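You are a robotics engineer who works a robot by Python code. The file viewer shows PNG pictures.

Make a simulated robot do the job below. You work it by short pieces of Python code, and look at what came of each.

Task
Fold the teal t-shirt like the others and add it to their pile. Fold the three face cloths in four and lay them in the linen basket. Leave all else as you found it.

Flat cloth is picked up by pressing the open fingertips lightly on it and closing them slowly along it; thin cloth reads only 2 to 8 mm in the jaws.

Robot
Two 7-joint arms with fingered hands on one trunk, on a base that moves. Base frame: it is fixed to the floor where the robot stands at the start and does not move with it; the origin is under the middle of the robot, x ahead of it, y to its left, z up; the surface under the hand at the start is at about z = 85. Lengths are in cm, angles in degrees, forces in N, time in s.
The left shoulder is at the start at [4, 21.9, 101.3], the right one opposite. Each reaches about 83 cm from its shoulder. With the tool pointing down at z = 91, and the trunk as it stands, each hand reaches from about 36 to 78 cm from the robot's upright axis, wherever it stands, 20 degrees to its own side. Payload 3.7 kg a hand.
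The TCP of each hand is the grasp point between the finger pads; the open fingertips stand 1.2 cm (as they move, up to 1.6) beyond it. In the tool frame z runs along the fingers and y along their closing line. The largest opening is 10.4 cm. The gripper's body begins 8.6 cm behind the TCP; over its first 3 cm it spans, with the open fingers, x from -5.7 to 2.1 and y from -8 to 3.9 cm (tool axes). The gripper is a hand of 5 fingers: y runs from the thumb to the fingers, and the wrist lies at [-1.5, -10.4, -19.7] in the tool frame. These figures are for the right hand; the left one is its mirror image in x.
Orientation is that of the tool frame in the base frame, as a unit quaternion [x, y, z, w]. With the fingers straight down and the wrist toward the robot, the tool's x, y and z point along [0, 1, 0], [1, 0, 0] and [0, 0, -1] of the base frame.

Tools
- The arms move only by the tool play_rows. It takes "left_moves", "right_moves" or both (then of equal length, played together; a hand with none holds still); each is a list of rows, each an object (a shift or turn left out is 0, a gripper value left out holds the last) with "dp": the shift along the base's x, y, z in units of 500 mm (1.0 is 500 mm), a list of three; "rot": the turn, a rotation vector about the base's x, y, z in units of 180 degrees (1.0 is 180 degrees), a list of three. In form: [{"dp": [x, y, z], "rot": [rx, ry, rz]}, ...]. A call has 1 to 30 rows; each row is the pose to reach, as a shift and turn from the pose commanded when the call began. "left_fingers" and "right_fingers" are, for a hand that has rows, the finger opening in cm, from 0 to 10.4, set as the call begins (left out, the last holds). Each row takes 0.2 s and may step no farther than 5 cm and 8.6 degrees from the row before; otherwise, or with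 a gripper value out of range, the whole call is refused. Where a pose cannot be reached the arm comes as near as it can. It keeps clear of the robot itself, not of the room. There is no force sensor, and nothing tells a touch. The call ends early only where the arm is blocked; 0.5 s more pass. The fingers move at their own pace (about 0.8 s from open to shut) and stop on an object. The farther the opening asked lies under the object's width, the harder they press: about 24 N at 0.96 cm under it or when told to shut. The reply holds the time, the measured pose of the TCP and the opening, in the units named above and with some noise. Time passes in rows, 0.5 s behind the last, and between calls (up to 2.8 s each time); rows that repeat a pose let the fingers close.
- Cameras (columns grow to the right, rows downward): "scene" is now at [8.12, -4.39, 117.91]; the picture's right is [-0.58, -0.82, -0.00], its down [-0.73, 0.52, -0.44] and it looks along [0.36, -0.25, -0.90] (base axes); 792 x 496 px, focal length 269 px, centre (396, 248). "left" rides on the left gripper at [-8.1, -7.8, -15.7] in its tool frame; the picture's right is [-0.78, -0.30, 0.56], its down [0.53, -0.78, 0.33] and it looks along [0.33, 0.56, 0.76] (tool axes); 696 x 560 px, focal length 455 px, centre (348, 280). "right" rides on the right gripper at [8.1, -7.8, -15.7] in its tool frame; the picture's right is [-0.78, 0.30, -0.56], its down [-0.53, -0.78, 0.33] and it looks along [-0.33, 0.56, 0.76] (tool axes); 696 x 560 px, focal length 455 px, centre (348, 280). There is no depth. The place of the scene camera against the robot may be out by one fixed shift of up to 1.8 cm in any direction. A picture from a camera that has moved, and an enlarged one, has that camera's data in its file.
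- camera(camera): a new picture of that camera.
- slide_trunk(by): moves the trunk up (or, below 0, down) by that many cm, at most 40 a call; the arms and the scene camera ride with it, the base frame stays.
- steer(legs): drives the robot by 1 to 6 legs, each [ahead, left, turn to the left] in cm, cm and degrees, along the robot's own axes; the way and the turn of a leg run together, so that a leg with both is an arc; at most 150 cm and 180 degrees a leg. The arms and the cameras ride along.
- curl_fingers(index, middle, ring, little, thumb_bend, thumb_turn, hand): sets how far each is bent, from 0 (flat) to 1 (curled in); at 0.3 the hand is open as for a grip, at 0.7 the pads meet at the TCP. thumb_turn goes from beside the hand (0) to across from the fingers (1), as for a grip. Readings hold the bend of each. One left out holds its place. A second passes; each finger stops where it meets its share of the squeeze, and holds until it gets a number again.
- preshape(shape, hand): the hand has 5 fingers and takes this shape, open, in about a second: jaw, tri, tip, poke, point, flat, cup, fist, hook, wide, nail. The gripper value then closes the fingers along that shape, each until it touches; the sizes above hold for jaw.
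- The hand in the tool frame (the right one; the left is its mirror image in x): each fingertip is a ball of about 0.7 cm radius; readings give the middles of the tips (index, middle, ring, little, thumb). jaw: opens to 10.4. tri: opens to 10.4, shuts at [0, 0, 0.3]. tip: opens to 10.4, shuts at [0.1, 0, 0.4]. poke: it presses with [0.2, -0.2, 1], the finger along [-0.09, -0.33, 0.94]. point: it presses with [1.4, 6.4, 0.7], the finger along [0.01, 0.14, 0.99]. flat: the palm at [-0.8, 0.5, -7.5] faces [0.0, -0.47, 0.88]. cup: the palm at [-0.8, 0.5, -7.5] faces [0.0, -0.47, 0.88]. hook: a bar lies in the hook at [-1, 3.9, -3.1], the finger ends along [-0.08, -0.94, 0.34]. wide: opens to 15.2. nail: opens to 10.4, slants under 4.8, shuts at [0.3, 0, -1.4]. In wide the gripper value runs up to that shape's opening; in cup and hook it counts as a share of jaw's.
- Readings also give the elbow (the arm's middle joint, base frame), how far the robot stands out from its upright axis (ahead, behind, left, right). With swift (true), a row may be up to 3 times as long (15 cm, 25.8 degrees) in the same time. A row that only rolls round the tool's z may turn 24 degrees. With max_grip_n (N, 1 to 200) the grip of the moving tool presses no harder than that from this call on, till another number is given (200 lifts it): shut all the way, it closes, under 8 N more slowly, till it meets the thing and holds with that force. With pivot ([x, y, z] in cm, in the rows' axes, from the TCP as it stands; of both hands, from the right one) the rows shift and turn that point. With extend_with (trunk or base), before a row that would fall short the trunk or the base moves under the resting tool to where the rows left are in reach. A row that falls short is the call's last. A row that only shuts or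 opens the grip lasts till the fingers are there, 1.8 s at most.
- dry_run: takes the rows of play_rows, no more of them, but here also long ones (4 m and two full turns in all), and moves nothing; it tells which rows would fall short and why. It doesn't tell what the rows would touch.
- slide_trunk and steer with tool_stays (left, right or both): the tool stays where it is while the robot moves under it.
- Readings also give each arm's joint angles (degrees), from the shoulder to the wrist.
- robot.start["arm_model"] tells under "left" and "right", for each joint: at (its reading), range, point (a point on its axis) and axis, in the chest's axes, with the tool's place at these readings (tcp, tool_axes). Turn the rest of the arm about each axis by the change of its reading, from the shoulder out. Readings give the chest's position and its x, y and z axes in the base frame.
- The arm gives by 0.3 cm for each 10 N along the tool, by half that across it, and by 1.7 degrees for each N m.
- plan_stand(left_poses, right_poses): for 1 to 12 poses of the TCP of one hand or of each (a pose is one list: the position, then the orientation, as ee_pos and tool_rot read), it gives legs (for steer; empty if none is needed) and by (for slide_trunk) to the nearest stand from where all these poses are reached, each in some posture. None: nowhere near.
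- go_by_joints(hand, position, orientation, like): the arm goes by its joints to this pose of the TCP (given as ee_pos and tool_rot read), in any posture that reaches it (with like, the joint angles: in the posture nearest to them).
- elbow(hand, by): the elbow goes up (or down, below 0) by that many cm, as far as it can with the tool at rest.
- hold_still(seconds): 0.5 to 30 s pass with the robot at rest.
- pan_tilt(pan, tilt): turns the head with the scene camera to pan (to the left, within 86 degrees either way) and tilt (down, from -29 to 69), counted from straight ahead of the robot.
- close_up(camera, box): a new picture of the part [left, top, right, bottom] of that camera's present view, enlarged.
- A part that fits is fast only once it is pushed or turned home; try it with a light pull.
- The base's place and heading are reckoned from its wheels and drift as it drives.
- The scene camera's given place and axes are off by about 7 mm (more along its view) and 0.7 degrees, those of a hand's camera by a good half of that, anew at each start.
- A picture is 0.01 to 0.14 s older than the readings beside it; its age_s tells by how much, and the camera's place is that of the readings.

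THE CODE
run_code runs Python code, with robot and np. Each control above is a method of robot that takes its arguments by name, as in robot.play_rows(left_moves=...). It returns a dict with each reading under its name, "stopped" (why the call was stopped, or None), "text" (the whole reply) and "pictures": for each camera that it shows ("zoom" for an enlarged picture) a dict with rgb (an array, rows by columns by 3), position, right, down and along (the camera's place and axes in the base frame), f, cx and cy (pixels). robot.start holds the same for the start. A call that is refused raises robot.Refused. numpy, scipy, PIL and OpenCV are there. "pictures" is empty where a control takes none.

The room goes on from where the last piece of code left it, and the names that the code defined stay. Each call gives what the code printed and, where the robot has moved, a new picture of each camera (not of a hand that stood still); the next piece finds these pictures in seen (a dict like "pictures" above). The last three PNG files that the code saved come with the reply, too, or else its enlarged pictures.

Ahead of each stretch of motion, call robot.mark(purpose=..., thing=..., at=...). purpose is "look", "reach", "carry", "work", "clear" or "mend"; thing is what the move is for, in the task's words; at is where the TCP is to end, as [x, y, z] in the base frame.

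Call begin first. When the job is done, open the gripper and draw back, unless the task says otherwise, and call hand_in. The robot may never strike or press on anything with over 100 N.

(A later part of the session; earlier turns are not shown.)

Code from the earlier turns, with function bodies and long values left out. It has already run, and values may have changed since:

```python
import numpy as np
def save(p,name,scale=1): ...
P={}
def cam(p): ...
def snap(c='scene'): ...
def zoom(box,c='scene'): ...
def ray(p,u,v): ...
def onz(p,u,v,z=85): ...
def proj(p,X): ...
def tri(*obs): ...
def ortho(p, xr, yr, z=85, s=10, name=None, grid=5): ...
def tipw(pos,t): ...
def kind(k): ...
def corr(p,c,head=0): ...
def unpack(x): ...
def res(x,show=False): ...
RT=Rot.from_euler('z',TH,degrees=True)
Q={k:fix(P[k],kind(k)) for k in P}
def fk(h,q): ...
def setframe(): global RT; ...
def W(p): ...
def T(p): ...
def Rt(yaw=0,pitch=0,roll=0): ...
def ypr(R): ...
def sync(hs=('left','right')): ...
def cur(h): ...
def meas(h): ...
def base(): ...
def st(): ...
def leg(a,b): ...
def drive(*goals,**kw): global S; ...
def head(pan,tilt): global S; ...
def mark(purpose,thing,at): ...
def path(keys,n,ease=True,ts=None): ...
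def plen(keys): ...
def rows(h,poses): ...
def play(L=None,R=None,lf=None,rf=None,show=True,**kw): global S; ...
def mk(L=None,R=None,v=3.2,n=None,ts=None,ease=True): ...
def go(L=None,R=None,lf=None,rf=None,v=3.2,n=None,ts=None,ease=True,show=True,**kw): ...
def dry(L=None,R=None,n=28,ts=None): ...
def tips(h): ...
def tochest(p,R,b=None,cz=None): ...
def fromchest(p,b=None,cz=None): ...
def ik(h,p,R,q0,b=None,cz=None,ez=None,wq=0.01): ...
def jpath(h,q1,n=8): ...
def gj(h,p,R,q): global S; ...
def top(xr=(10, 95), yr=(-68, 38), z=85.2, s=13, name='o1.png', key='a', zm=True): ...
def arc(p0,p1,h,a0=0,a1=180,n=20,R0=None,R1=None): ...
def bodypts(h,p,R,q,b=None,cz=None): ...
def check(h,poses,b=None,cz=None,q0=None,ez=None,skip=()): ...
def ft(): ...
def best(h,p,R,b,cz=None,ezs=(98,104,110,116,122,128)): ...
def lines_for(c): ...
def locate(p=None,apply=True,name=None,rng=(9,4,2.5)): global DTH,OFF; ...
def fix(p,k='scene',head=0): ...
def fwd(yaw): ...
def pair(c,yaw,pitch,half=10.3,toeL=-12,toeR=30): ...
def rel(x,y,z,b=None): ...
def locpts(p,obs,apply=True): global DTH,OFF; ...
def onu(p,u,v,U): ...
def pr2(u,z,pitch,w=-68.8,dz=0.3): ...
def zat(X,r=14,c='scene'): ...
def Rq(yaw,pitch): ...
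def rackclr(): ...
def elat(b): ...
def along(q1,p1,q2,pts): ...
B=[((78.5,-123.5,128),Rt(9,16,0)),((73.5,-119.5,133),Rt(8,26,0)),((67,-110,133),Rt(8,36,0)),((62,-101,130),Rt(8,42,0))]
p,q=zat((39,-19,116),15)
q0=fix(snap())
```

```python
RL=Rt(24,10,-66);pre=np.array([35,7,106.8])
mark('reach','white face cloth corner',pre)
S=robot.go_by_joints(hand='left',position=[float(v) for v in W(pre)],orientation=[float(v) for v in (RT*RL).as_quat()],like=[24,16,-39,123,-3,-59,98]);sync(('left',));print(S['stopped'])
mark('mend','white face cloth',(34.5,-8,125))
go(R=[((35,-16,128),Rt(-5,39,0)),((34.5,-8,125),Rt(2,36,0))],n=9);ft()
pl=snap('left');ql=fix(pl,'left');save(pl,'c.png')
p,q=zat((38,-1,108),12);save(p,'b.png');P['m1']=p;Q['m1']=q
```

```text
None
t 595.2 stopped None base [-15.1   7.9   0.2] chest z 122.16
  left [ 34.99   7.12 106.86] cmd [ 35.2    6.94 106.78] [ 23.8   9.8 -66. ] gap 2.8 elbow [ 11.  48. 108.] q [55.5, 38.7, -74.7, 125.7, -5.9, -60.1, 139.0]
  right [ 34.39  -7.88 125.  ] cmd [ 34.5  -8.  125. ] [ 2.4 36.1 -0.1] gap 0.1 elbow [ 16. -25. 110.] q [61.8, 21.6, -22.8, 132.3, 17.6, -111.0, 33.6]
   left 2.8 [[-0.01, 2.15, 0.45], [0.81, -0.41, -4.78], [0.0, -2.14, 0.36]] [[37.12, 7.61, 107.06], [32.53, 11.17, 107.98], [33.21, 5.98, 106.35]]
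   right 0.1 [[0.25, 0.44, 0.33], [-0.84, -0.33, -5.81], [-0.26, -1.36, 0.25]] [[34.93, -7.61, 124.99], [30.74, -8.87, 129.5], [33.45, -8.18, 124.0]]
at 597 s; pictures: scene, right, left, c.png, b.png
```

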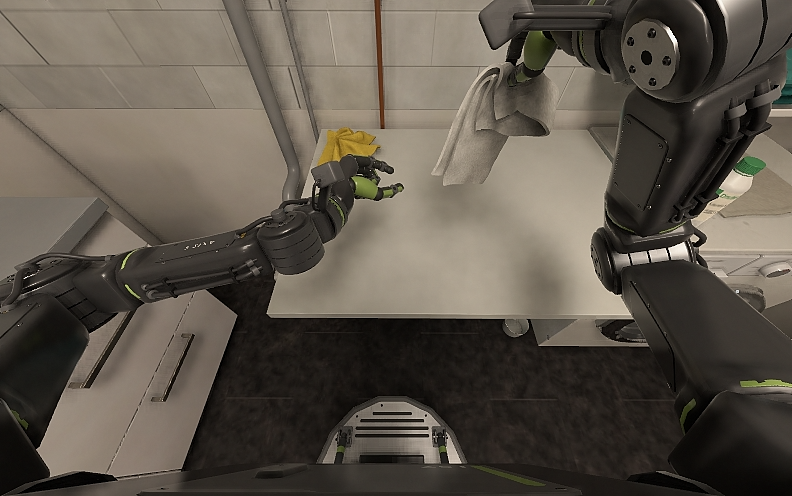

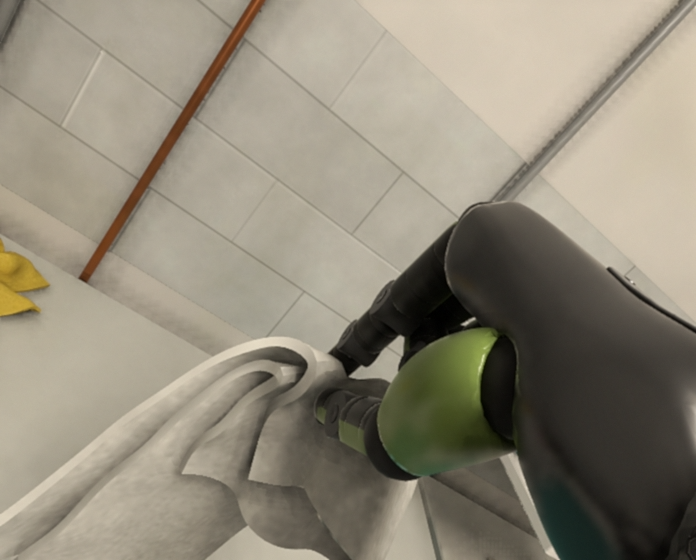

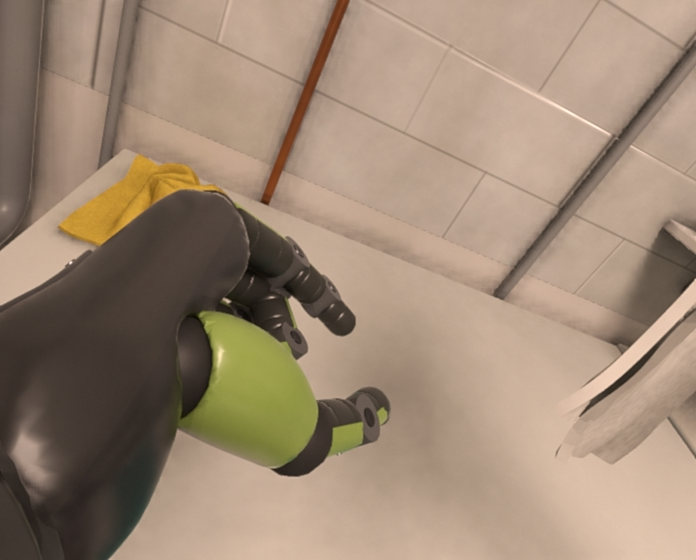

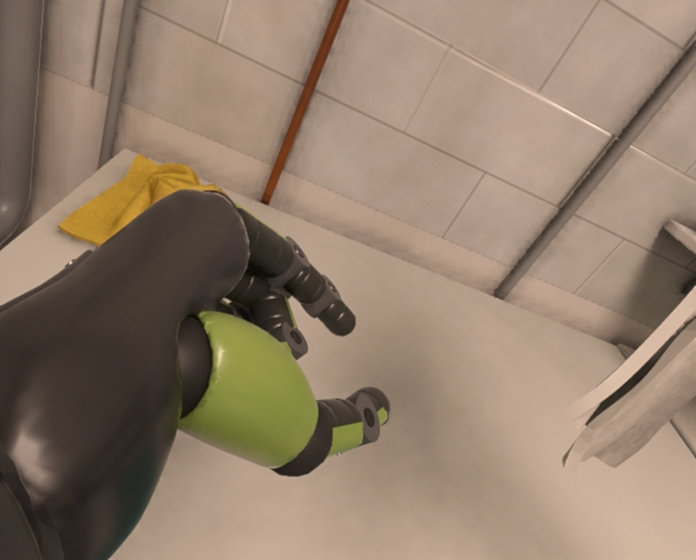

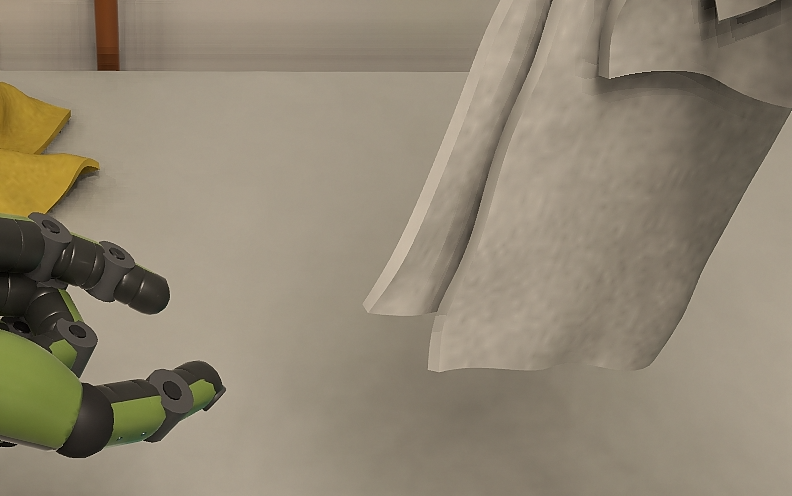

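```python
z=zoom([500,300,696,490],'left');save(z,'c.png');Q['m2']=fix(z,'left')
p,q=zat((36,-2.5,107),7);save(p,'b.png');P['m1']=p;Q['m1']=q
```

```text
at 597 s; pictures: c.png, b.png
```

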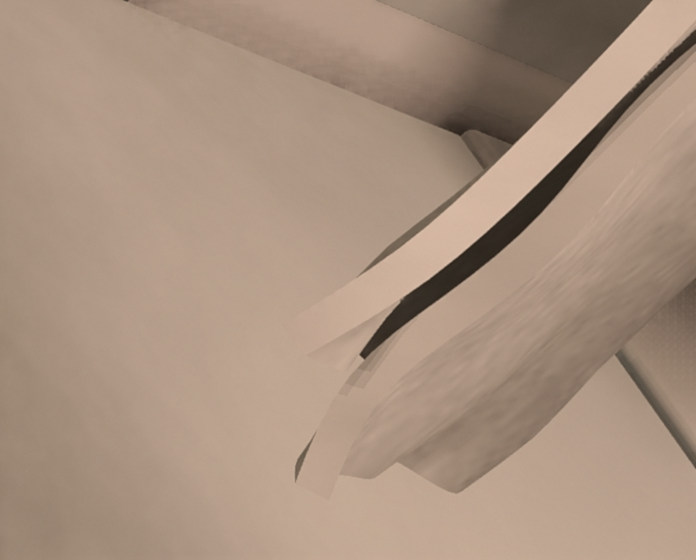

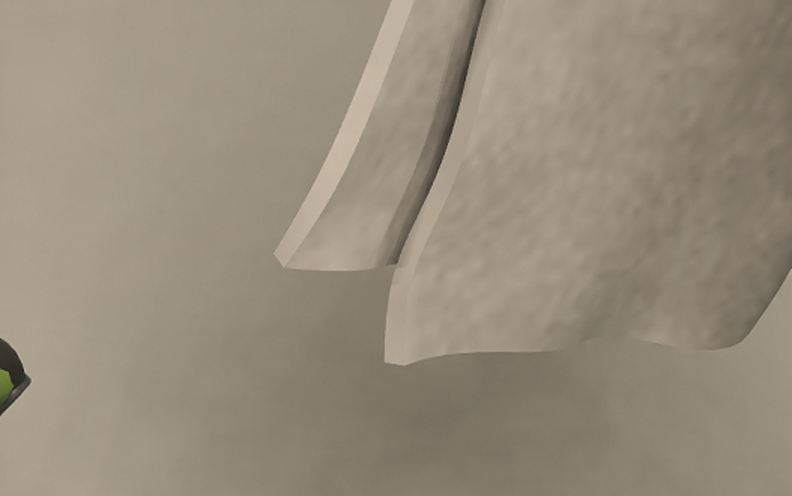

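```python
q=Q['m1'];ql=Q['m2']
print('c1',tri((q,279,260),(ql,298,337)),'c2',tri((q,395,364),(ql,313,490)),'fold',tri((q,735,347),(ql,457,490)))
e1=[(298,337),(350,305),(420,262),(500,195),(600,90),(680,10)]
for p1 in[(310,208),(345,135),(385,40)]: print('e1',along(q,p1,ql,e1))
e2=[(313,490),(325,445),(355,395),(410,335),(490,275),(570,200),(680,80)]
for p1 in[(397,310),(412,255),(450,160),(475,60)]: print('e2',along(q,p1,ql,e2))
print('b2',tri((q,480,352),(ql,372,478)))
print(ql['position'],q['position'])
```

```text
c1 (array([ 31.8,   0.6, 110.3]), [0.11, 0.11]) c2 (array([ 32. ,  -1.9, 107.8]), [0.1, 0.1]) fold (array([ 35.8,  -9.7, 104.9]), [0.1, 0.1])
e1 (array([ 32.1,   0.1, 111.1]), [0.0, 0.0], array([360., 299.]))
e1 (array([ 32.3,  -0.4, 112.5]), [0.0, 0.0], array([464., 225.]))
e1 (array([ 32.8,  -0.9, 114. ]), [0.01, 0.01], array([569., 123.]))
e2 (array([ 32.4,  -1.9, 108.6]), [0.0, 0.0], array([331., 435.]))
e2 (array([ 32.9,  -2. , 109.5]), [0.0, 0.0], array([376., 372.]))
e2 (array([ 33.2,  -2.5, 111.3]), [0.01, 0.01], array([484., 279.]))
e2 (array([ 33.4,  -2.6, 113.2]), [0.01, 0.01], array([593., 175.]))
b2 (array([ 32.8,  -3.7, 107.5]), [0.15, 0.15])
[ 21.25547097  13.20016474 119.06738579] [ -3.15333955   6.19907776 138.65553188]
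at 597 s; pictures: none, as the robot has not moved
```

```python
RL=Rt(30,10,-66);tgt=np.array([32.5,-0.5,111.0])
LP=[((30.5,4.4,110.6),RL),(tgt,RL)]
check('left',LP);dry(L=LP,n=8)
```

```text
left [ 30.5   4.4 110.6] [ 30.  10. -66.] q [57, 28, -75, 134, -8, -85, 137] err 0.0 lim 10 el [13, 43, 107] (np.float64(18.3), 'elbow', 'table')
left [ 32.5  -0.5 111. ] [ 30.  10. -66.] q [59, 18, -76, 124, -8, -85, 136] err 0.0 lim 20 el [16, 38, 107] (np.float64(16.6), 'elbow', 'table')
every row is in reach
left fingertips at the last pose, as now bent (base frame): [[33.4, 4.8, 111.2], [28.1, 7.1, 112.1], [27.2, 8.2, 110.9], [26.6, 9.0, 110.1], [30.1, 2.3, 110.5]]
at 597 s; pictures: scene
```

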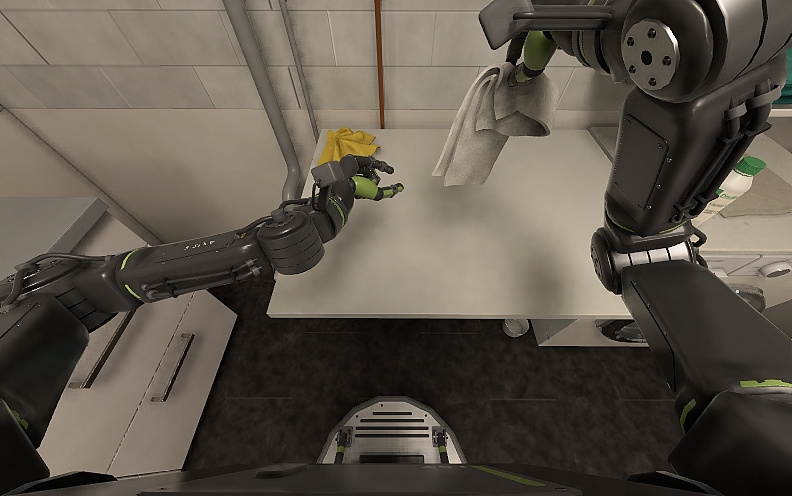

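```python
mark('reach','white face cloth corner',tgt)
go(L=[((30.6,3.8,110.8),RL)],n=5);ft()
z=zoom([300,270,540,470],'left');save(z,'c.png');Q['m3']=fix(z,'left');print([np.round(proj(Q['m3'],X)) for X in[(31.8,.6,110.3),(32,-1.9,107.8)]])
p,q=zat((32,0,110),7);save(p,'b.png');P['m1']=p;Q['m1']=q
```

```text
t 598.3 stopped None base [-15.1   7.9   0.2] chest z 122.11
  left [ 30.39   3.9  110.83] cmd [ 30.6   3.8 110.8] [ 30.1  10.  -66.1] gap 2.8 elbow [ 14.  42. 107.] q [57.5, 26.9, -74.9, 134.0, -7.5, -85.6, 136.8]
  right [ 34.52  -8.   125.09] cmd [ 34.5  -8.  125. ] [ 2.3 36.  -0. ] gap 0.1 elbow [ 16. -25. 110.] q [61.8, 21.6, -22.7, 132.2, 17.7, -111.0, 33.6]
   left 2.8 [[-0.01, 2.15, 0.45], [0.81, -0.41, -4.78], [0.0, -2.14, 0.36]] [[32.45, 4.62, 111.03], [27.5, 7.66, 111.94], [28.75, 2.57, 110.32]]
   right 0.1 [[0.25, 0.44, 0.33], [-0.84, -0.33, -5.81], [-0.26, -1.36, 0.25]] [[35.06, -7.73, 125.08], [30.87, -8.98, 129.59], [33.58, -8.3, 124.09]]
[array([327., 294.]), array([380., 426.])]
at 600 s; pictures: scene, left, c.png, b.png
```

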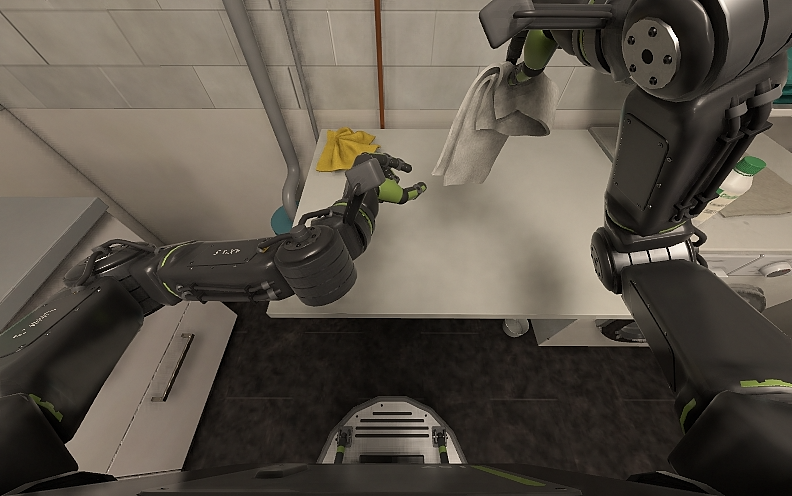

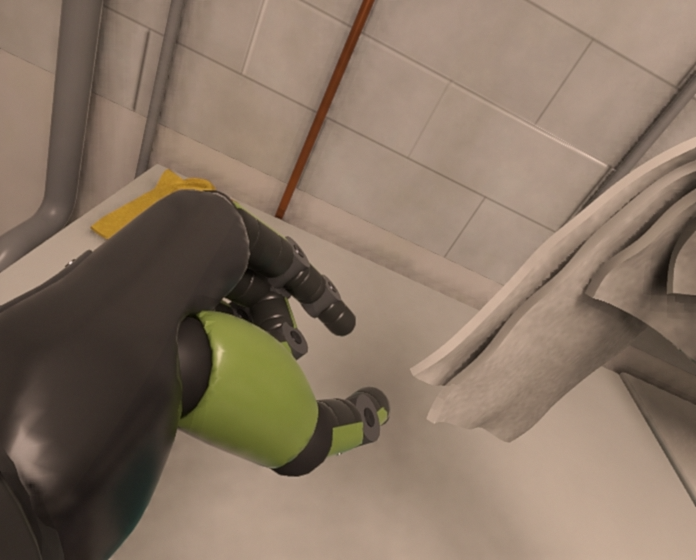

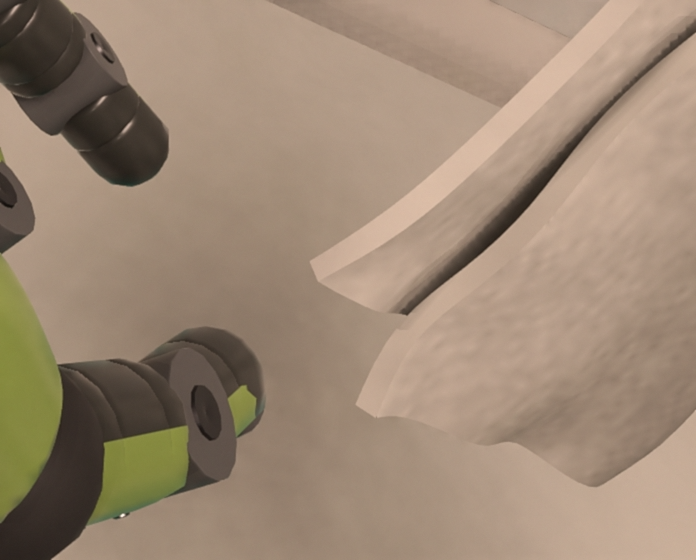

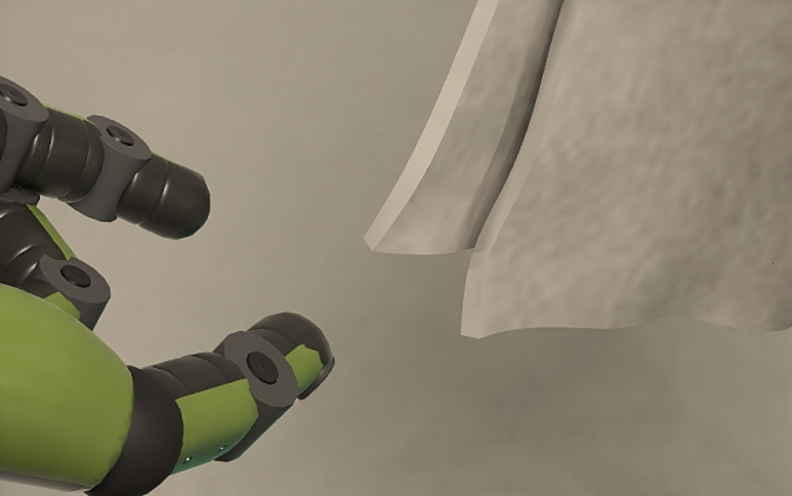

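```python
q=Q['m1'];q3=Q['m3'];q2=Q['m2']
print('c1',tri((q,369,244),(q3,315,272),(q2,298,337)),tri((q3,315,272),(q2,298,337)),tri((q,369,244),(q3,315,272)))
print('c2',tri((q,470,336),(q3,367,411),(q2,313,490)))
for i in(0,4): print(np.round(proj(q,tips('left')[i])),np.round(proj(q3,tips('left')[i])))
b1=[(320,281),(360,302),(405,315)]
for p1 in[(410,254),(440,253)]: print('b1',along(q,p1,q3,b1))
e2=[(367,411),(395,345),(430,305),(480,268),(540,215)]
for p1 in[(472,280),(490,235),(515,170)]: print('e2',along(q,p1,q3,e2))
```

```text
c1 (array([ 31.8,   0.8, 110.5]), [0.14, 0.2, 0.07]) (array([ 31.4,   1.2, 110.9]), [0.04, 0.04]) (array([ 32.8,   0.5, 109.8]), [0.09, 0.09])
c2 (array([ 31.8,  -1.6, 108.1]), [0.08, 0.13, 0.06])
[166. 196.] [130. 145.]
[278. 354.] [215. 392.]
b1 (array([ 32.5,  -0.3, 109.8]), [0.09, 0.09], array([356., 300.]))
b1 (array([ 34.3,  -1.2, 108.3]), [0.09, 0.09], array([356., 300.]))
e2 (array([ 32.9,  -1.7, 108.6]), [0.0, 0.0], array([390., 356.]))
e2 (array([ 33.6,  -2. , 109.2]), [0.0, 0.0], array([420., 316.]))
e2 (array([ 33.5,  -2.3, 110.9]), [0.0, 0.0], array([482., 266.]))
at 600 s; pictures: none, as the robot has not moved
```

```python
tgt=np.array([32.85,-0.3,110.95])
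go(L=[(tgt,RL)],n=4);ft()
z=zoom([270,270,510,470],'left');save(z,'c.png');q3=fix(z,'left');pp=meas('left')[0]+meas('left')[1].apply([0,-.2,.4]);print(proj(q3,pp))
p,q=zat((32,0,110),7);save(p,'b.png');print(proj(q,pp))
```

```text
t 601.6 stopped None base [-15.1   7.9   0.2] chest z 122.24
  left [ 32.71  -0.29 110.88] cmd [ 32.85  -0.3  110.95] [ 30.1  10.  -66.1] gap 2.8 elbow [ 15.  38. 107.] q [59.2, 19.0, -75.3, 125.3, -7.6, -84.9, 136.4]
  right [ 34.54  -8.06 125.07] cmd [ 34.5  -8.  125. ] [ 2.3 36.  -0. ] gap 0.1 elbow [ 16. -25. 110.] q [61.6, 21.6, -22.7, 132.3, 17.6, -110.9, 33.6]
   left 2.8 [[-0.01, 2.15, 0.45], [0.81, -0.41, -4.78], [0.0, -2.14, 0.36]] [[34.77, 0.43, 111.08], [29.82, 3.47, 111.99], [31.07, -1.61, 110.37]]
   right 0.1 [[0.25, 0.44, 0.33], [-0.84, -0.33, -5.81], [-0.26, -1.36, 0.25]] [[35.08, -7.79, 125.06], [30.89, -9.04, 129.57], [33.59, -8.35, 124.07]]
[247.18085749 275.59302753]
[437.66592931 198.5938164 ]
at 602 s; pictures: scene, left, c.png, b.png
```

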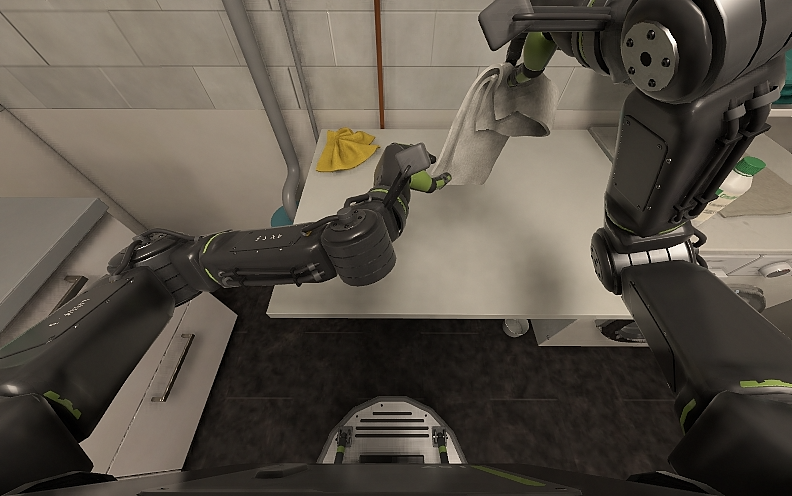

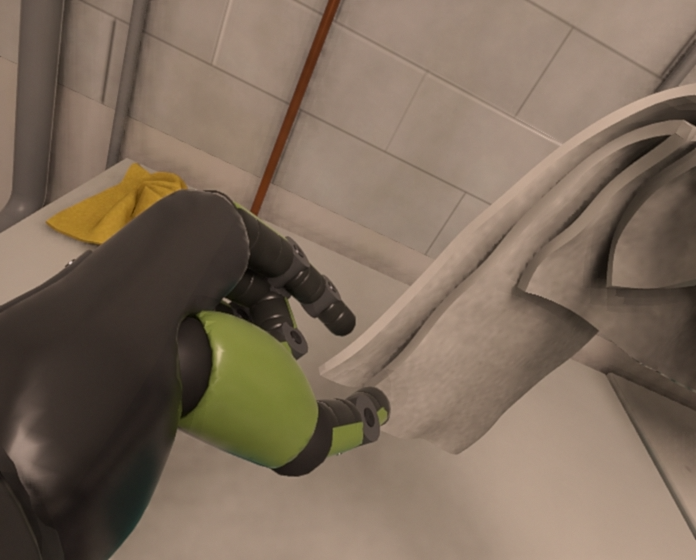

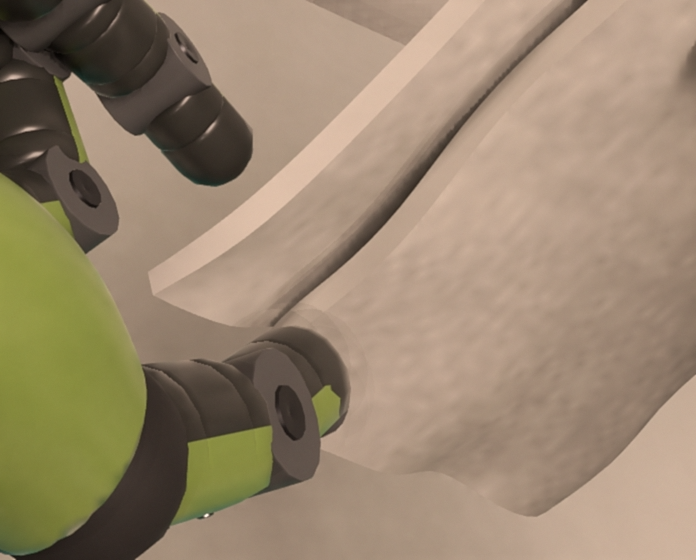

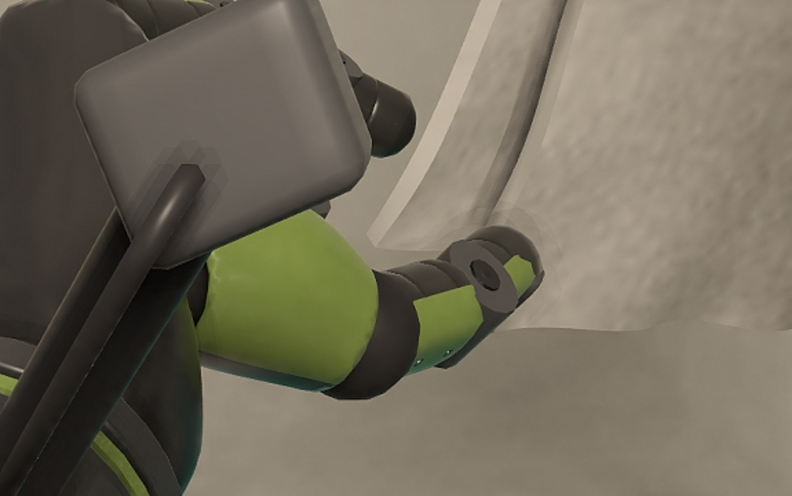

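```python
go(L=[(tgt,RL)],lf=0,n=4,ease=False,max_grip_n=10);ft()
z=zoom([270,270,510,470],'left');save(z,'c.png')
p,q=zat((32,0,110),7);save(p,'b.png')
```

```text
t 603.7 stopped None base [-15.1   7.9   0.2] chest z 122.24
  left [ 32.69  -0.23 110.88] cmd [ 32.85  -0.3  110.95] [ 30.1  10.  -66.1] gap 0.0 elbow [ 15.  38. 107.] q [59.2, 19.0, -75.3, 125.4, -7.7, -84.8, 136.4]
  right [ 34.53  -8.03 125.08] cmd [ 34.5  -8.  125. ] [ 2.3 36.  -0. ] gap 0.1 elbow [ 16. -25. 110.] q [61.6, 21.6, -22.7, 132.3, 17.6, -110.9, 33.6]
   left 0.0 [[-0.16, 0.29, 0.36], [0.79, -0.24, -5.07], [0.0, -0.98, 0.31]] [[33.14, -0.43, 110.93], [29.81, 3.82, 112.15], [32.02, -0.95, 110.59]]
   right 0.1 [[0.25, 0.44, 0.33], [-0.84, -0.33, -5.81], [-0.26, -1.36, 0.25]] [[35.07, -7.75, 125.07], [30.88, -9.01, 129.58], [33.59, -8.32, 124.08]]
at 604 s; pictures: scene, left, c.png, b.png
```

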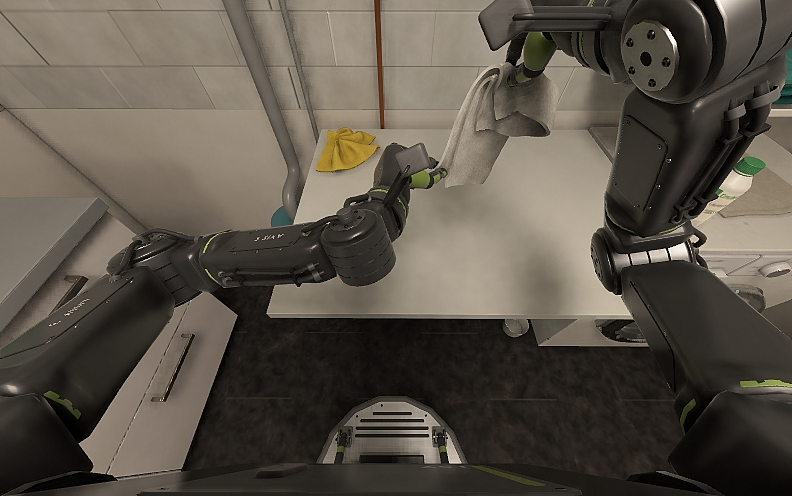

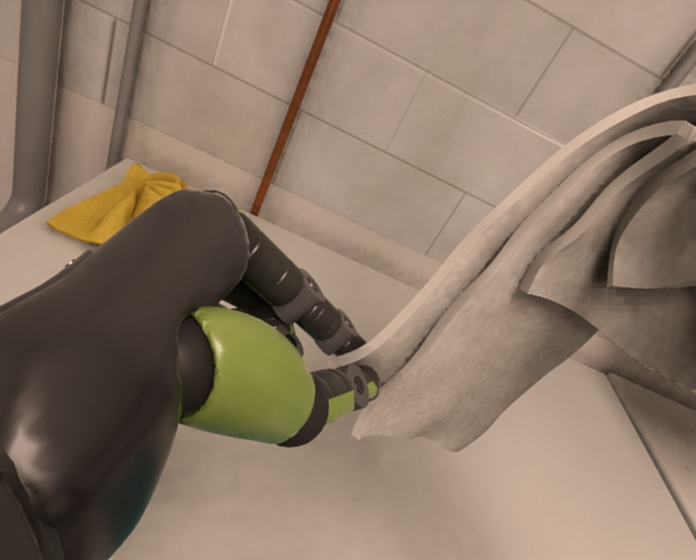

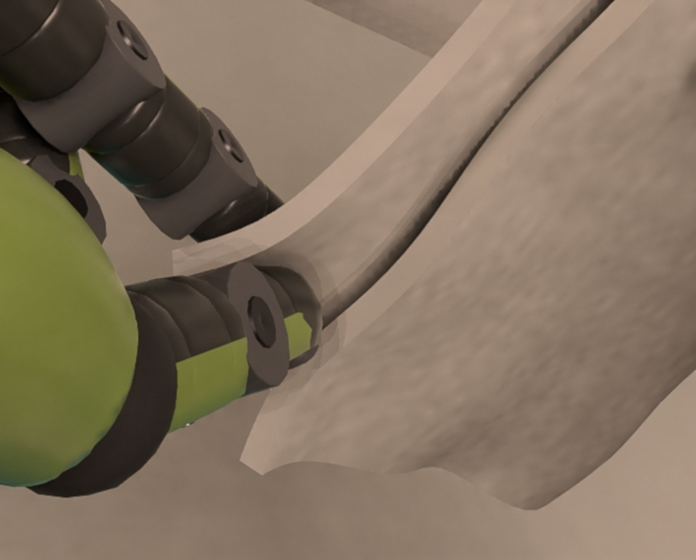

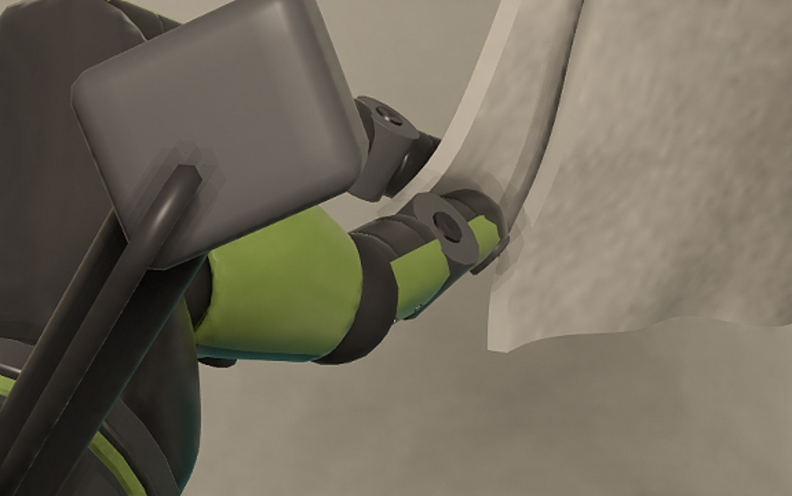

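```python
LP=[((33.5,4.5,115),Rt(20,16,-48)),((35,7.5,122),Rt(0,25,-22))]
RP=[((34.7,-7.8,123),Rt(4,36,8)),((35,-7.5,120.5),Rt(5,34,16))]
LP2=[((35.5,8.3,124.5),Rt(-12,26,-12)),((36,9,127),Rt(-35,27,0))]
RP2=[((34.5,-12,121),Rt(2,32,22)),((35,-16,115),Rt(-8,22,38)),((35.5,-13,107),Rt(-15,12,55))]
check('left',LP+LP2);check('right',RP+RP2)
dry(L=LP,R=RP,n=12);dry(L=LP+LP2,R=RP+RP2,n=28)
```

```text
left [ 33.5   4.5 115. ] [ 20.  16. -48.] q [73, 27, -69, 127, 18, -86, 117] err 0.0 lim 17 el [17, 42, 114] (np.float64(24.6), 'elbow', 'table')
left [ 35.    7.5 122. ] [ -0.  25. -22.] q [89, 29, -66, 120, 41, -85, 86] err 0.0 lim 24 el [18, 44, 123] (np.float64(33.2), 'elbow', 'table')
left [ 35.5   8.3 124.5] [-12.  26. -12.] q [94, 30, -65, 115, 49, -81, 71] err 0.0 lim 29 el [17, 44, 125] (np.float64(35.5), 'elbow', 'table')
left [ 36   9 127] [-35.  27.  -0.] q [95, 33, -61, 110, 62, -70, 43] err 0.0 lim 34 el [16, 46, 126] (np.float64(36.5), 'elbow', 'table')
right [ 34.7  -7.8 123. ] [ 4. 36.  8.] q [52, 22, -14, 133, 25, -101, 32] err 0.0 lim 11 el [14, -26, 106] (np.float64(15.4), 'elbow', 'table')
right [ 35.   -7.5 120.5] [ 5. 34. 16.] q [45, 22, -7, 132, 32, -94, 30] err 0.0 lim 12 el [11, -26, 103] (np.float64(13.1), 'elbow', 'table')
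right [ 34.5 -12.  121. ] [ 2. 32. 22.] q [43, 25, 3, 130, 42, -95, 28] err 0.0 lim 14 el [10, -27, 102] (np.float64(13.4), 'elbow', 'table')
right [ 35 -16 115] [-8. 22. 38.] q [31, 21, 16, 124, 48, -91, 29] err 0.0 lim 20 el [6, -26, 98] (np.float64(12.2), 'elbow', 'table')
right [ 35.5 -13.  107. ] [-15.  12.  55.] q [18, 9, 20, 121, 49, -81, 30] err 0.0 lim 23 el [0, -20, 93] (np.float64(13.8), 'elbow', 'table')
every row is in reach
left fingertips at the last pose, as now bent (base frame): [[33.3, 11.8, 121.9], [30.3, 14.4, 126.1], [29.7, 16.2, 126.0], [29.4, 17.4, 126.0], [32.1, 11.8, 121.3]]
right fingertips at the last pose, as now bent (base frame): [[35.5, -2.3, 120.5], [32.4, -5.7, 124.8], [32.6, -7.7, 125.0], [32.6, -8.9, 125.0], [34.1, -3.0, 119.5]]
every row is in reach
left fingertips at the last pose, as now bent (base frame): [[34.0, 13.3, 126.8], [31.7, 15.6, 131.6], [31.8, 17.4, 132.1], [32.0, 18.6, 132.5], [33.0, 14.0, 126.3]]
right fingertips at the last pose, as now bent (base frame): [[36.7, -7.7, 107.1], [34.8, -13.1, 109.6], [34.7, -14.8, 108.6], [34.5, -15.8, 107.9], [35.0, -7.7, 106.4]]
at 604 s; pictures: scene
```

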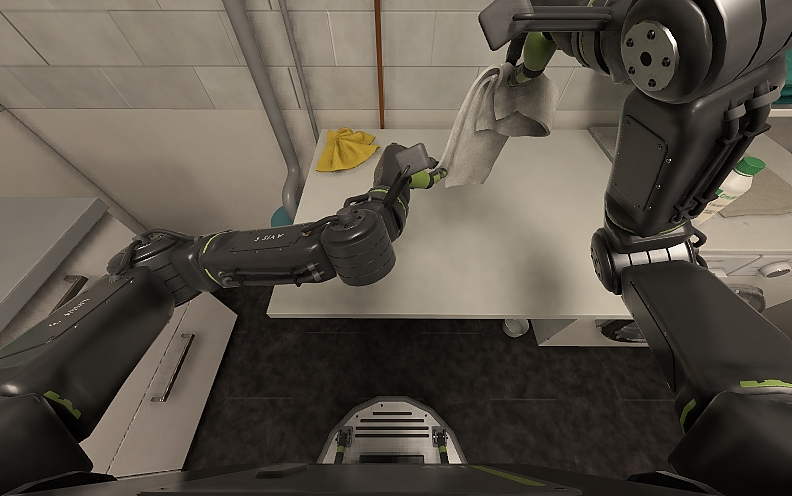

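```python
mark('mend','white face cloth',(35,7.5,122))
go(L=LP,R=RP,n=11);ft()
p,q=zat((35,0,113),18);save(p,'b.png')
```

```text
t 607.4 stopped None base [-15.1   7.9   0.2] chest z 122.27
  left [ 34.91   7.56 121.98] cmd [ 35.    7.5 122. ] [ -0.2  25.2 -22. ] gap 0.0 elbow [ 17.  44. 124.] q [91.0, 30.1, -67.1, 121.0, 41.8, -84.1, 87.4]
  right [ 35.09  -7.46 120.59] cmd [ 35.   -7.5 120.5] [ 5.  34.2 15.8] gap 0.1 elbow [ 12. -26. 103.] q [45.6, 22.0, -8.4, 132.3, 31.9, -94.8, 31.6]
   left 0.0 [[-0.14, 0.23, 0.39], [0.73, -0.25, -5.84], [0.0, -0.98, 0.31]] [[35.24, 7.28, 121.8], [32.5, 10.43, 126.53], [34.14, 7.44, 121.3]]
   right 0.1 [[0.25, 0.44, 0.33], [-0.84, -0.33, -5.81], [-0.26, -1.36, 0.25]] [[35.57, -7.08, 120.63], [32.03, -10.12, 124.84], [34.16, -7.72, 119.57]]
at 609 s; pictures: scene, right, left, b.png
```

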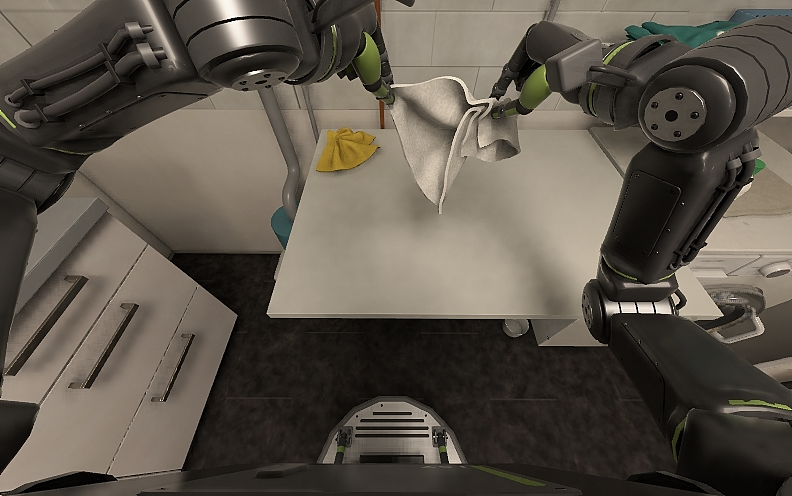

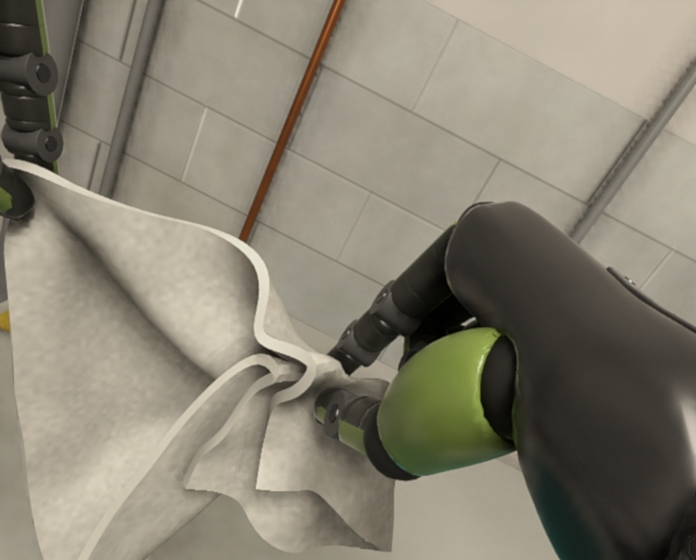

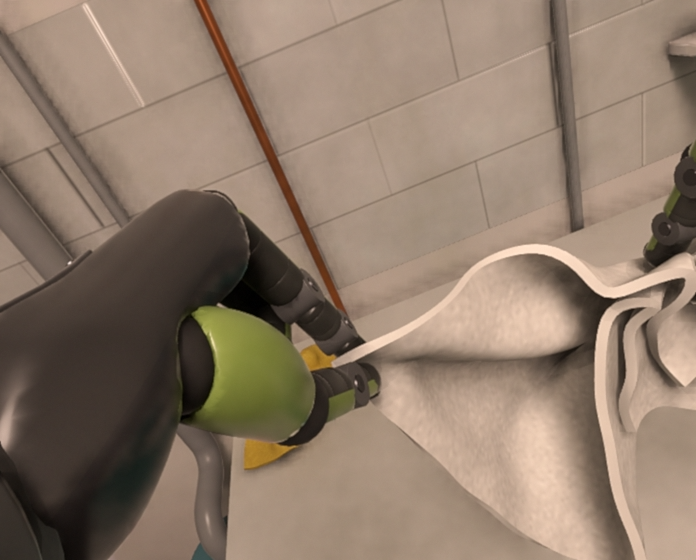

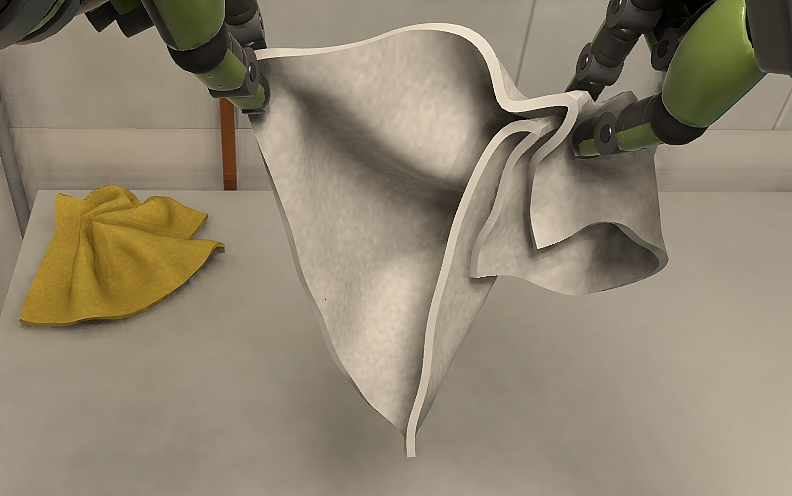

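```python
LP2=[((35.5,8.3,124.5),Rt(-5,26,-14)),((36.5,9,127),Rt(-12,27,-5))]
RP2=[((35,-11.5,121.3),Rt(2,33,20)),((35.5,-15.5,117),Rt(-6,24,32)),((36,-13,109),Rt(-12,14,48))]
mark('mend','white face cloth',(36,-13,109))
go(L=LP2,R=RP2,rf=3.6,n=12);ft()
p,q=zat((36,6,108),22);save(p,'b.png')
```

```text
t 611.6 stopped None base [-15.1   7.9   0.2] chest z 122.07
  left [ 36.2    9.16 127.05] cmd [ 36.5   9.  127. ] [-12.1  27.2  -5. ] gap 0.0 elbow [ 17.  43. 129.] q [101.5, 28.5, -67.7, 112.3, 51.1, -84.7, 68.6]
  right [ 35.86 -12.84 109.05] cmd [ 36. -13. 109.] [-12.1  14.1  48. ] gap 3.63 elbow [  2. -23.  94.] q [22.1, 15.5, 14.2, 122.9, 46.6, -83.8, 33.6]
   left 0.0 [[-0.14, 0.23, 0.39], [0.73, -0.25, -5.84], [0.0, -0.98, 0.31]] [[36.54, 8.91, 126.82], [33.67, 10.96, 132.05], [35.49, 9.28, 126.33]]
   right 3.63 [[0.02, 2.5, 0.35], [-0.93, -0.34, -4.9], [-0.02, -2.54, 0.31]] [[38.34, -13.09, 109.45], [34.02, -16.81, 111.48], [33.55, -12.12, 108.21]]
at 613 s; pictures: scene, right, left, b.png
```

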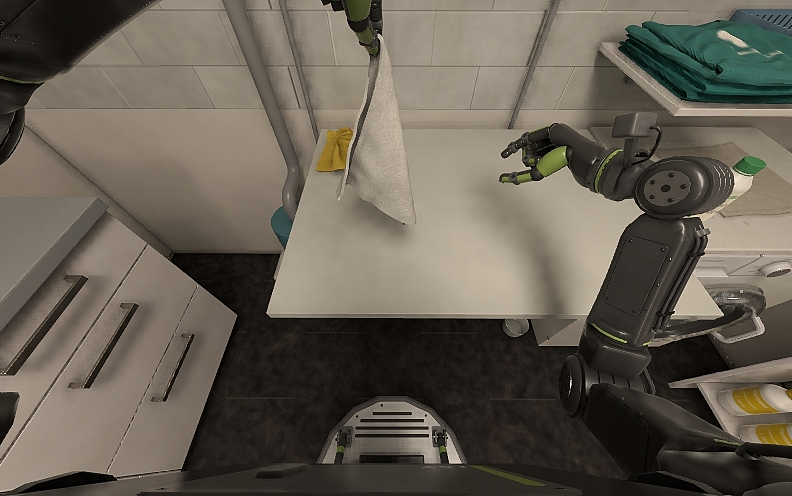

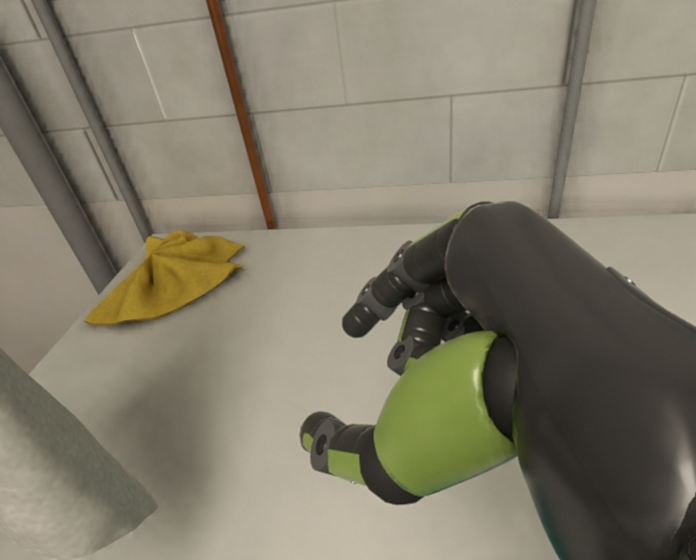

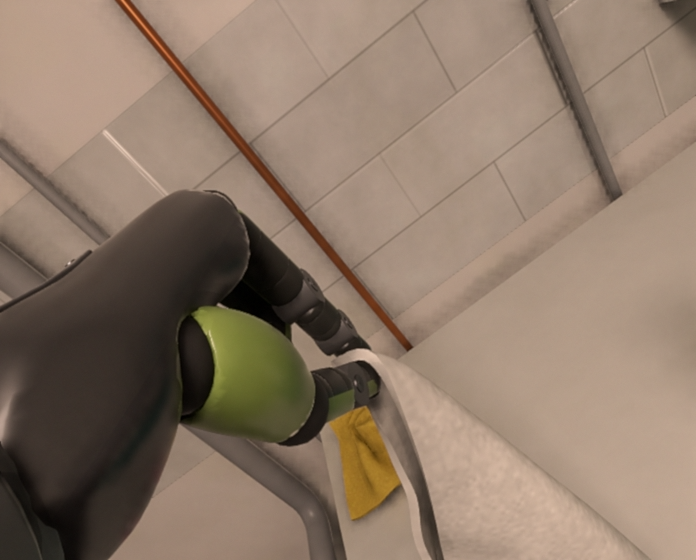

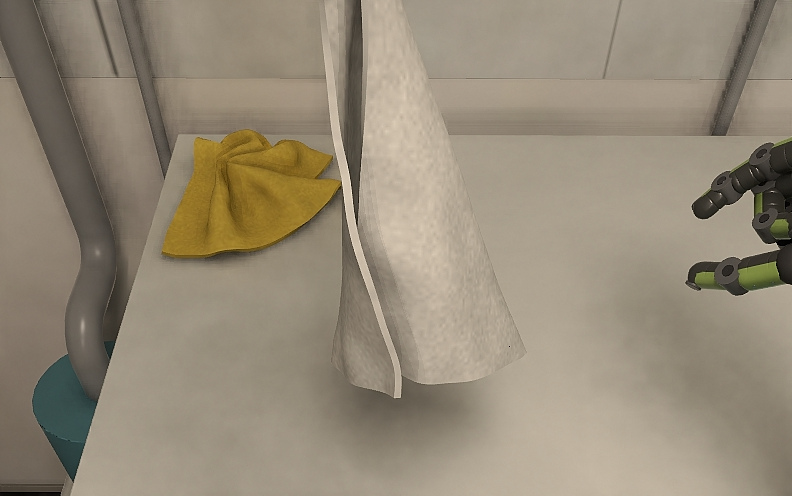

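```python
p,q=zat((36,8,110),24);save(p,'b.png');P['m1']=p;Q['m1']=q
pr=snap('right');qr=fix(pr,'right');save(pr,'a.png')
pl=snap('left');ql=fix(pl,'left');save(pl,'c.png')
```

```text
at 618 s; pictures: b.png, a.png, c.png
```

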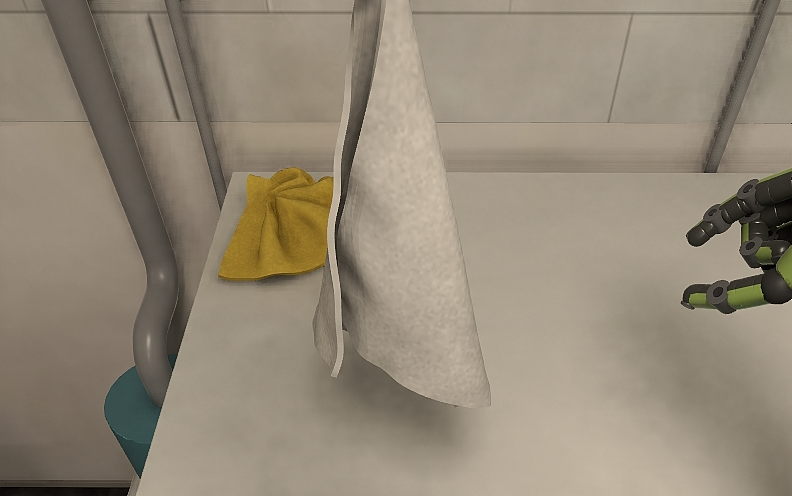

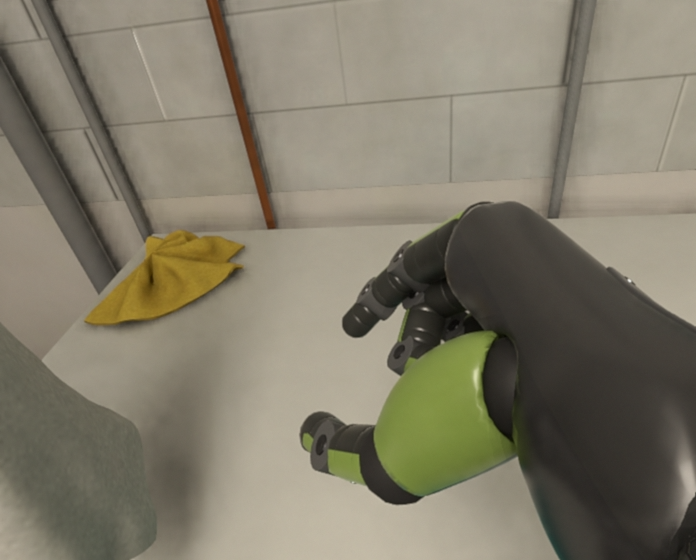

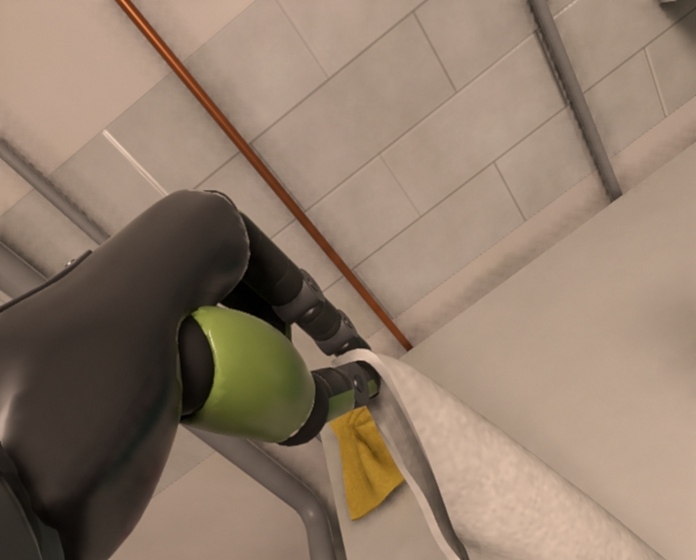

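```python
q=Q['m1'];o,d=ray(q,335,375);pl_=meas('left')[0]
for Lr in(23.3,24.2):
    b=d@(o-pl_);c=(o-pl_)@(o-pl_)-Lr**2;t=-b+np.array([-1,1])*np.sqrt(b*b-c);print([np.round(o+d*x,1) for x in t])
for yaw,pt,rl,pos in[(20,28,-8,(42,5,126)),(30,28,-10,(42,5,126)),(40,28,-15,(42,6,126))]:
    check('left',[(pos,Rt(yaw,pt,rl))])
for yaw,pos in[(-45,(37,1,103)),(-35,(37,1,103)),(-45,(33,-4,104)),(-30,(37,1,103))]:
    check('right',[(pos,Rt(yaw,8,58))]);check('right',[(pos,Rt(yaw,8,58))],q0=np.array([54.1, 49.3, -67.7, 116.9, 33.2, -27.1, 99.9]))
```

```text
[array([ 13.7,   9.3, 121. ]), array([ 29. ,  12.1, 105.1])]
[array([ 12.5,   9.1, 122.3]), array([ 30.2,  12.4, 103.8])]
left [ 42   5 126] [20. 28. -8.] q [105, 5, -78, 88, 38, -103, 89] err 0.0 lim 12 el [19, 31, 131] (np.float64(38.8), 'upper', 'table')
left [ 42   5 126] [ 30.  28. -10.] q [106, 1, -79, 83, 36, -110, 94] err 0.0 lim 5 el [19, 28, 131] (np.float64(39.0), 'upper', 'table')
left [ 42   6 126] [ 40.  28. -15.] q [105, -1, -79, 81, 34, -114, 101] err 0.0 lim 1 el [19, 28, 131] (np.float64(38.8), 'upper', 'table')
right [ 37   1 103] [-45.   8.  58.] q [4, -21, -11, 125, -21, -60, 58] err 0.0 lim 2 el [-7, -2, 93] (np.float64(17.3), 'fore', 'table')
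right [ 37   1 103] [-45.   8.  58.] q [41, 33, -61, 125, -11, -83, 130] err 0.0 lim 19 el [8, -30, 102] (np.float64(14.1), 'elbow', 'table')
right [ 37   1 103] [-35.   8.  58.] q [7, -16, -6, 126, -3, -64, 50] err 0.0 lim 7 el [-5, -5, 92] (np.float64(16.2), 'fore', 'table')
right [ 37   1 103] [-35.   8.  58.] q [41, 40, -59, 126, -3, -69, 126] err 0.0 lim 18 el [6, -33, 104] (np.float64(16.1), 'elbow', 'table')
right [ 33  -4 104] [-45.   8.  58.] q [0, -18, -6, 137, -11, -66, 53] err 0.0 lim 5 el [-9, -4, 92] (np.float64(19.0), 'palm', 'table')
right [ 33  -4 104] [-45.   8.  58.] q [33, 43, -54, 137, -9, -82, 129] err 0.0 lim 7 el [3, -35, 103] (np.float64(17.2), 'elbow', 'table')
right [ 37   1 103] [-30.   8.  58.] q [9, -12, -4, 125, 5, -66, 47] err 0.0 lim 11 el [-4, -7, 92] (np.float64(15.5), 'fore', 'table')
right [ 37   1 103] [-30.   8.  58.] q [41, 43, -58, 125, 1, -61, 124] err 0.0 lim 19 el [6, -34, 104] (np.float64(17.1), 'elbow', 'table')
at 618 s; pictures: none, as the robot has not moved
```

```python
mark('reach','white face cloth corner',(33.5,-3,105))
S=robot.elbow(hand='right',by=15);sync(('right',));st()
RR=Rt(-40,8,58)
LP=[((41,6,126.5),Rt(4,28,-6)),((45,3.5,126),Rt(20,29,-7))]
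RP=[((34.5,-8.5,107),Rt(-26,11,53)),((33.5,-3.5,105),RR)]
check('left',LP);check('right',RP);dry(L=LP,R=RP,n=12)
```

```text
t 619.6 stopped None base [-15.1   7.9   0.2] chest z 122.34
  left [ 36.28   9.04 127.17] cmd [ 36.5   9.  127. ] [-12.1  27.2  -5. ] gap 0.0 elbow [ 17.  43. 129.] q [101.4, 28.6, -67.8, 112.5, 50.9, -84.6, 68.8]
  right [ 35.85 -12.93 108.97] cmd [ 35.85 -12.93 108.97] [-12.1  14.2  48. ] gap 3.63 elbow [ -3. -42. 110.] q [25.3, 62.6, -20.2, 122.9, 54.4, -42.9, 69.3]
left [ 41.    6.  126.5] [ 4. 28. -6.] q [103, 15, -75, 98, 41, -93, 79] err 0.0 lim 22 el [19, 36, 130] (np.float64(38.5), 'upper', 'table')
left [ 45.    3.5 126. ] [20. 29. -7.] q [105, 1, -80, 78, 35, -99, 86] err 0.0 lim 16 el [19, 28, 131] (np.float64(38.9), 'upper', 'table')
right [ 34.5  -8.5 107. ] [-26.  11.  53.] q [18, 46, -19, 132, 25, -59, 89] err 0.0 lim 12 el [-2, -36, 102] (np.float64(20.4), 'elbow', 'table')
right [ 33.5  -3.5 105. ] [-40.   8.  58.] q [15, 27, -28, 136, -5, -74, 99] err 0.0 lim 8 el [-2, -27, 95] (np.float64(16.6), 'elbow', 'table')
every row is in reach
left fingertips at the last pose, as now bent (base frame): [[43.8, 9.4, 125.8], [40.0, 9.4, 130.9], [38.9, 10.8, 131.2], [37.9, 11.7, 131.5], [42.7, 9.1, 125.3]]
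right fingertips at the last pose, as now bent (base frame): [[35.5, 0.0, 105.2], [30.2, -2.5, 106.8], [29.3, -3.6, 105.8], [28.7, -4.6, 105.2], [31.1, 2.6, 104.6]]
at 620 s; pictures: scene
```

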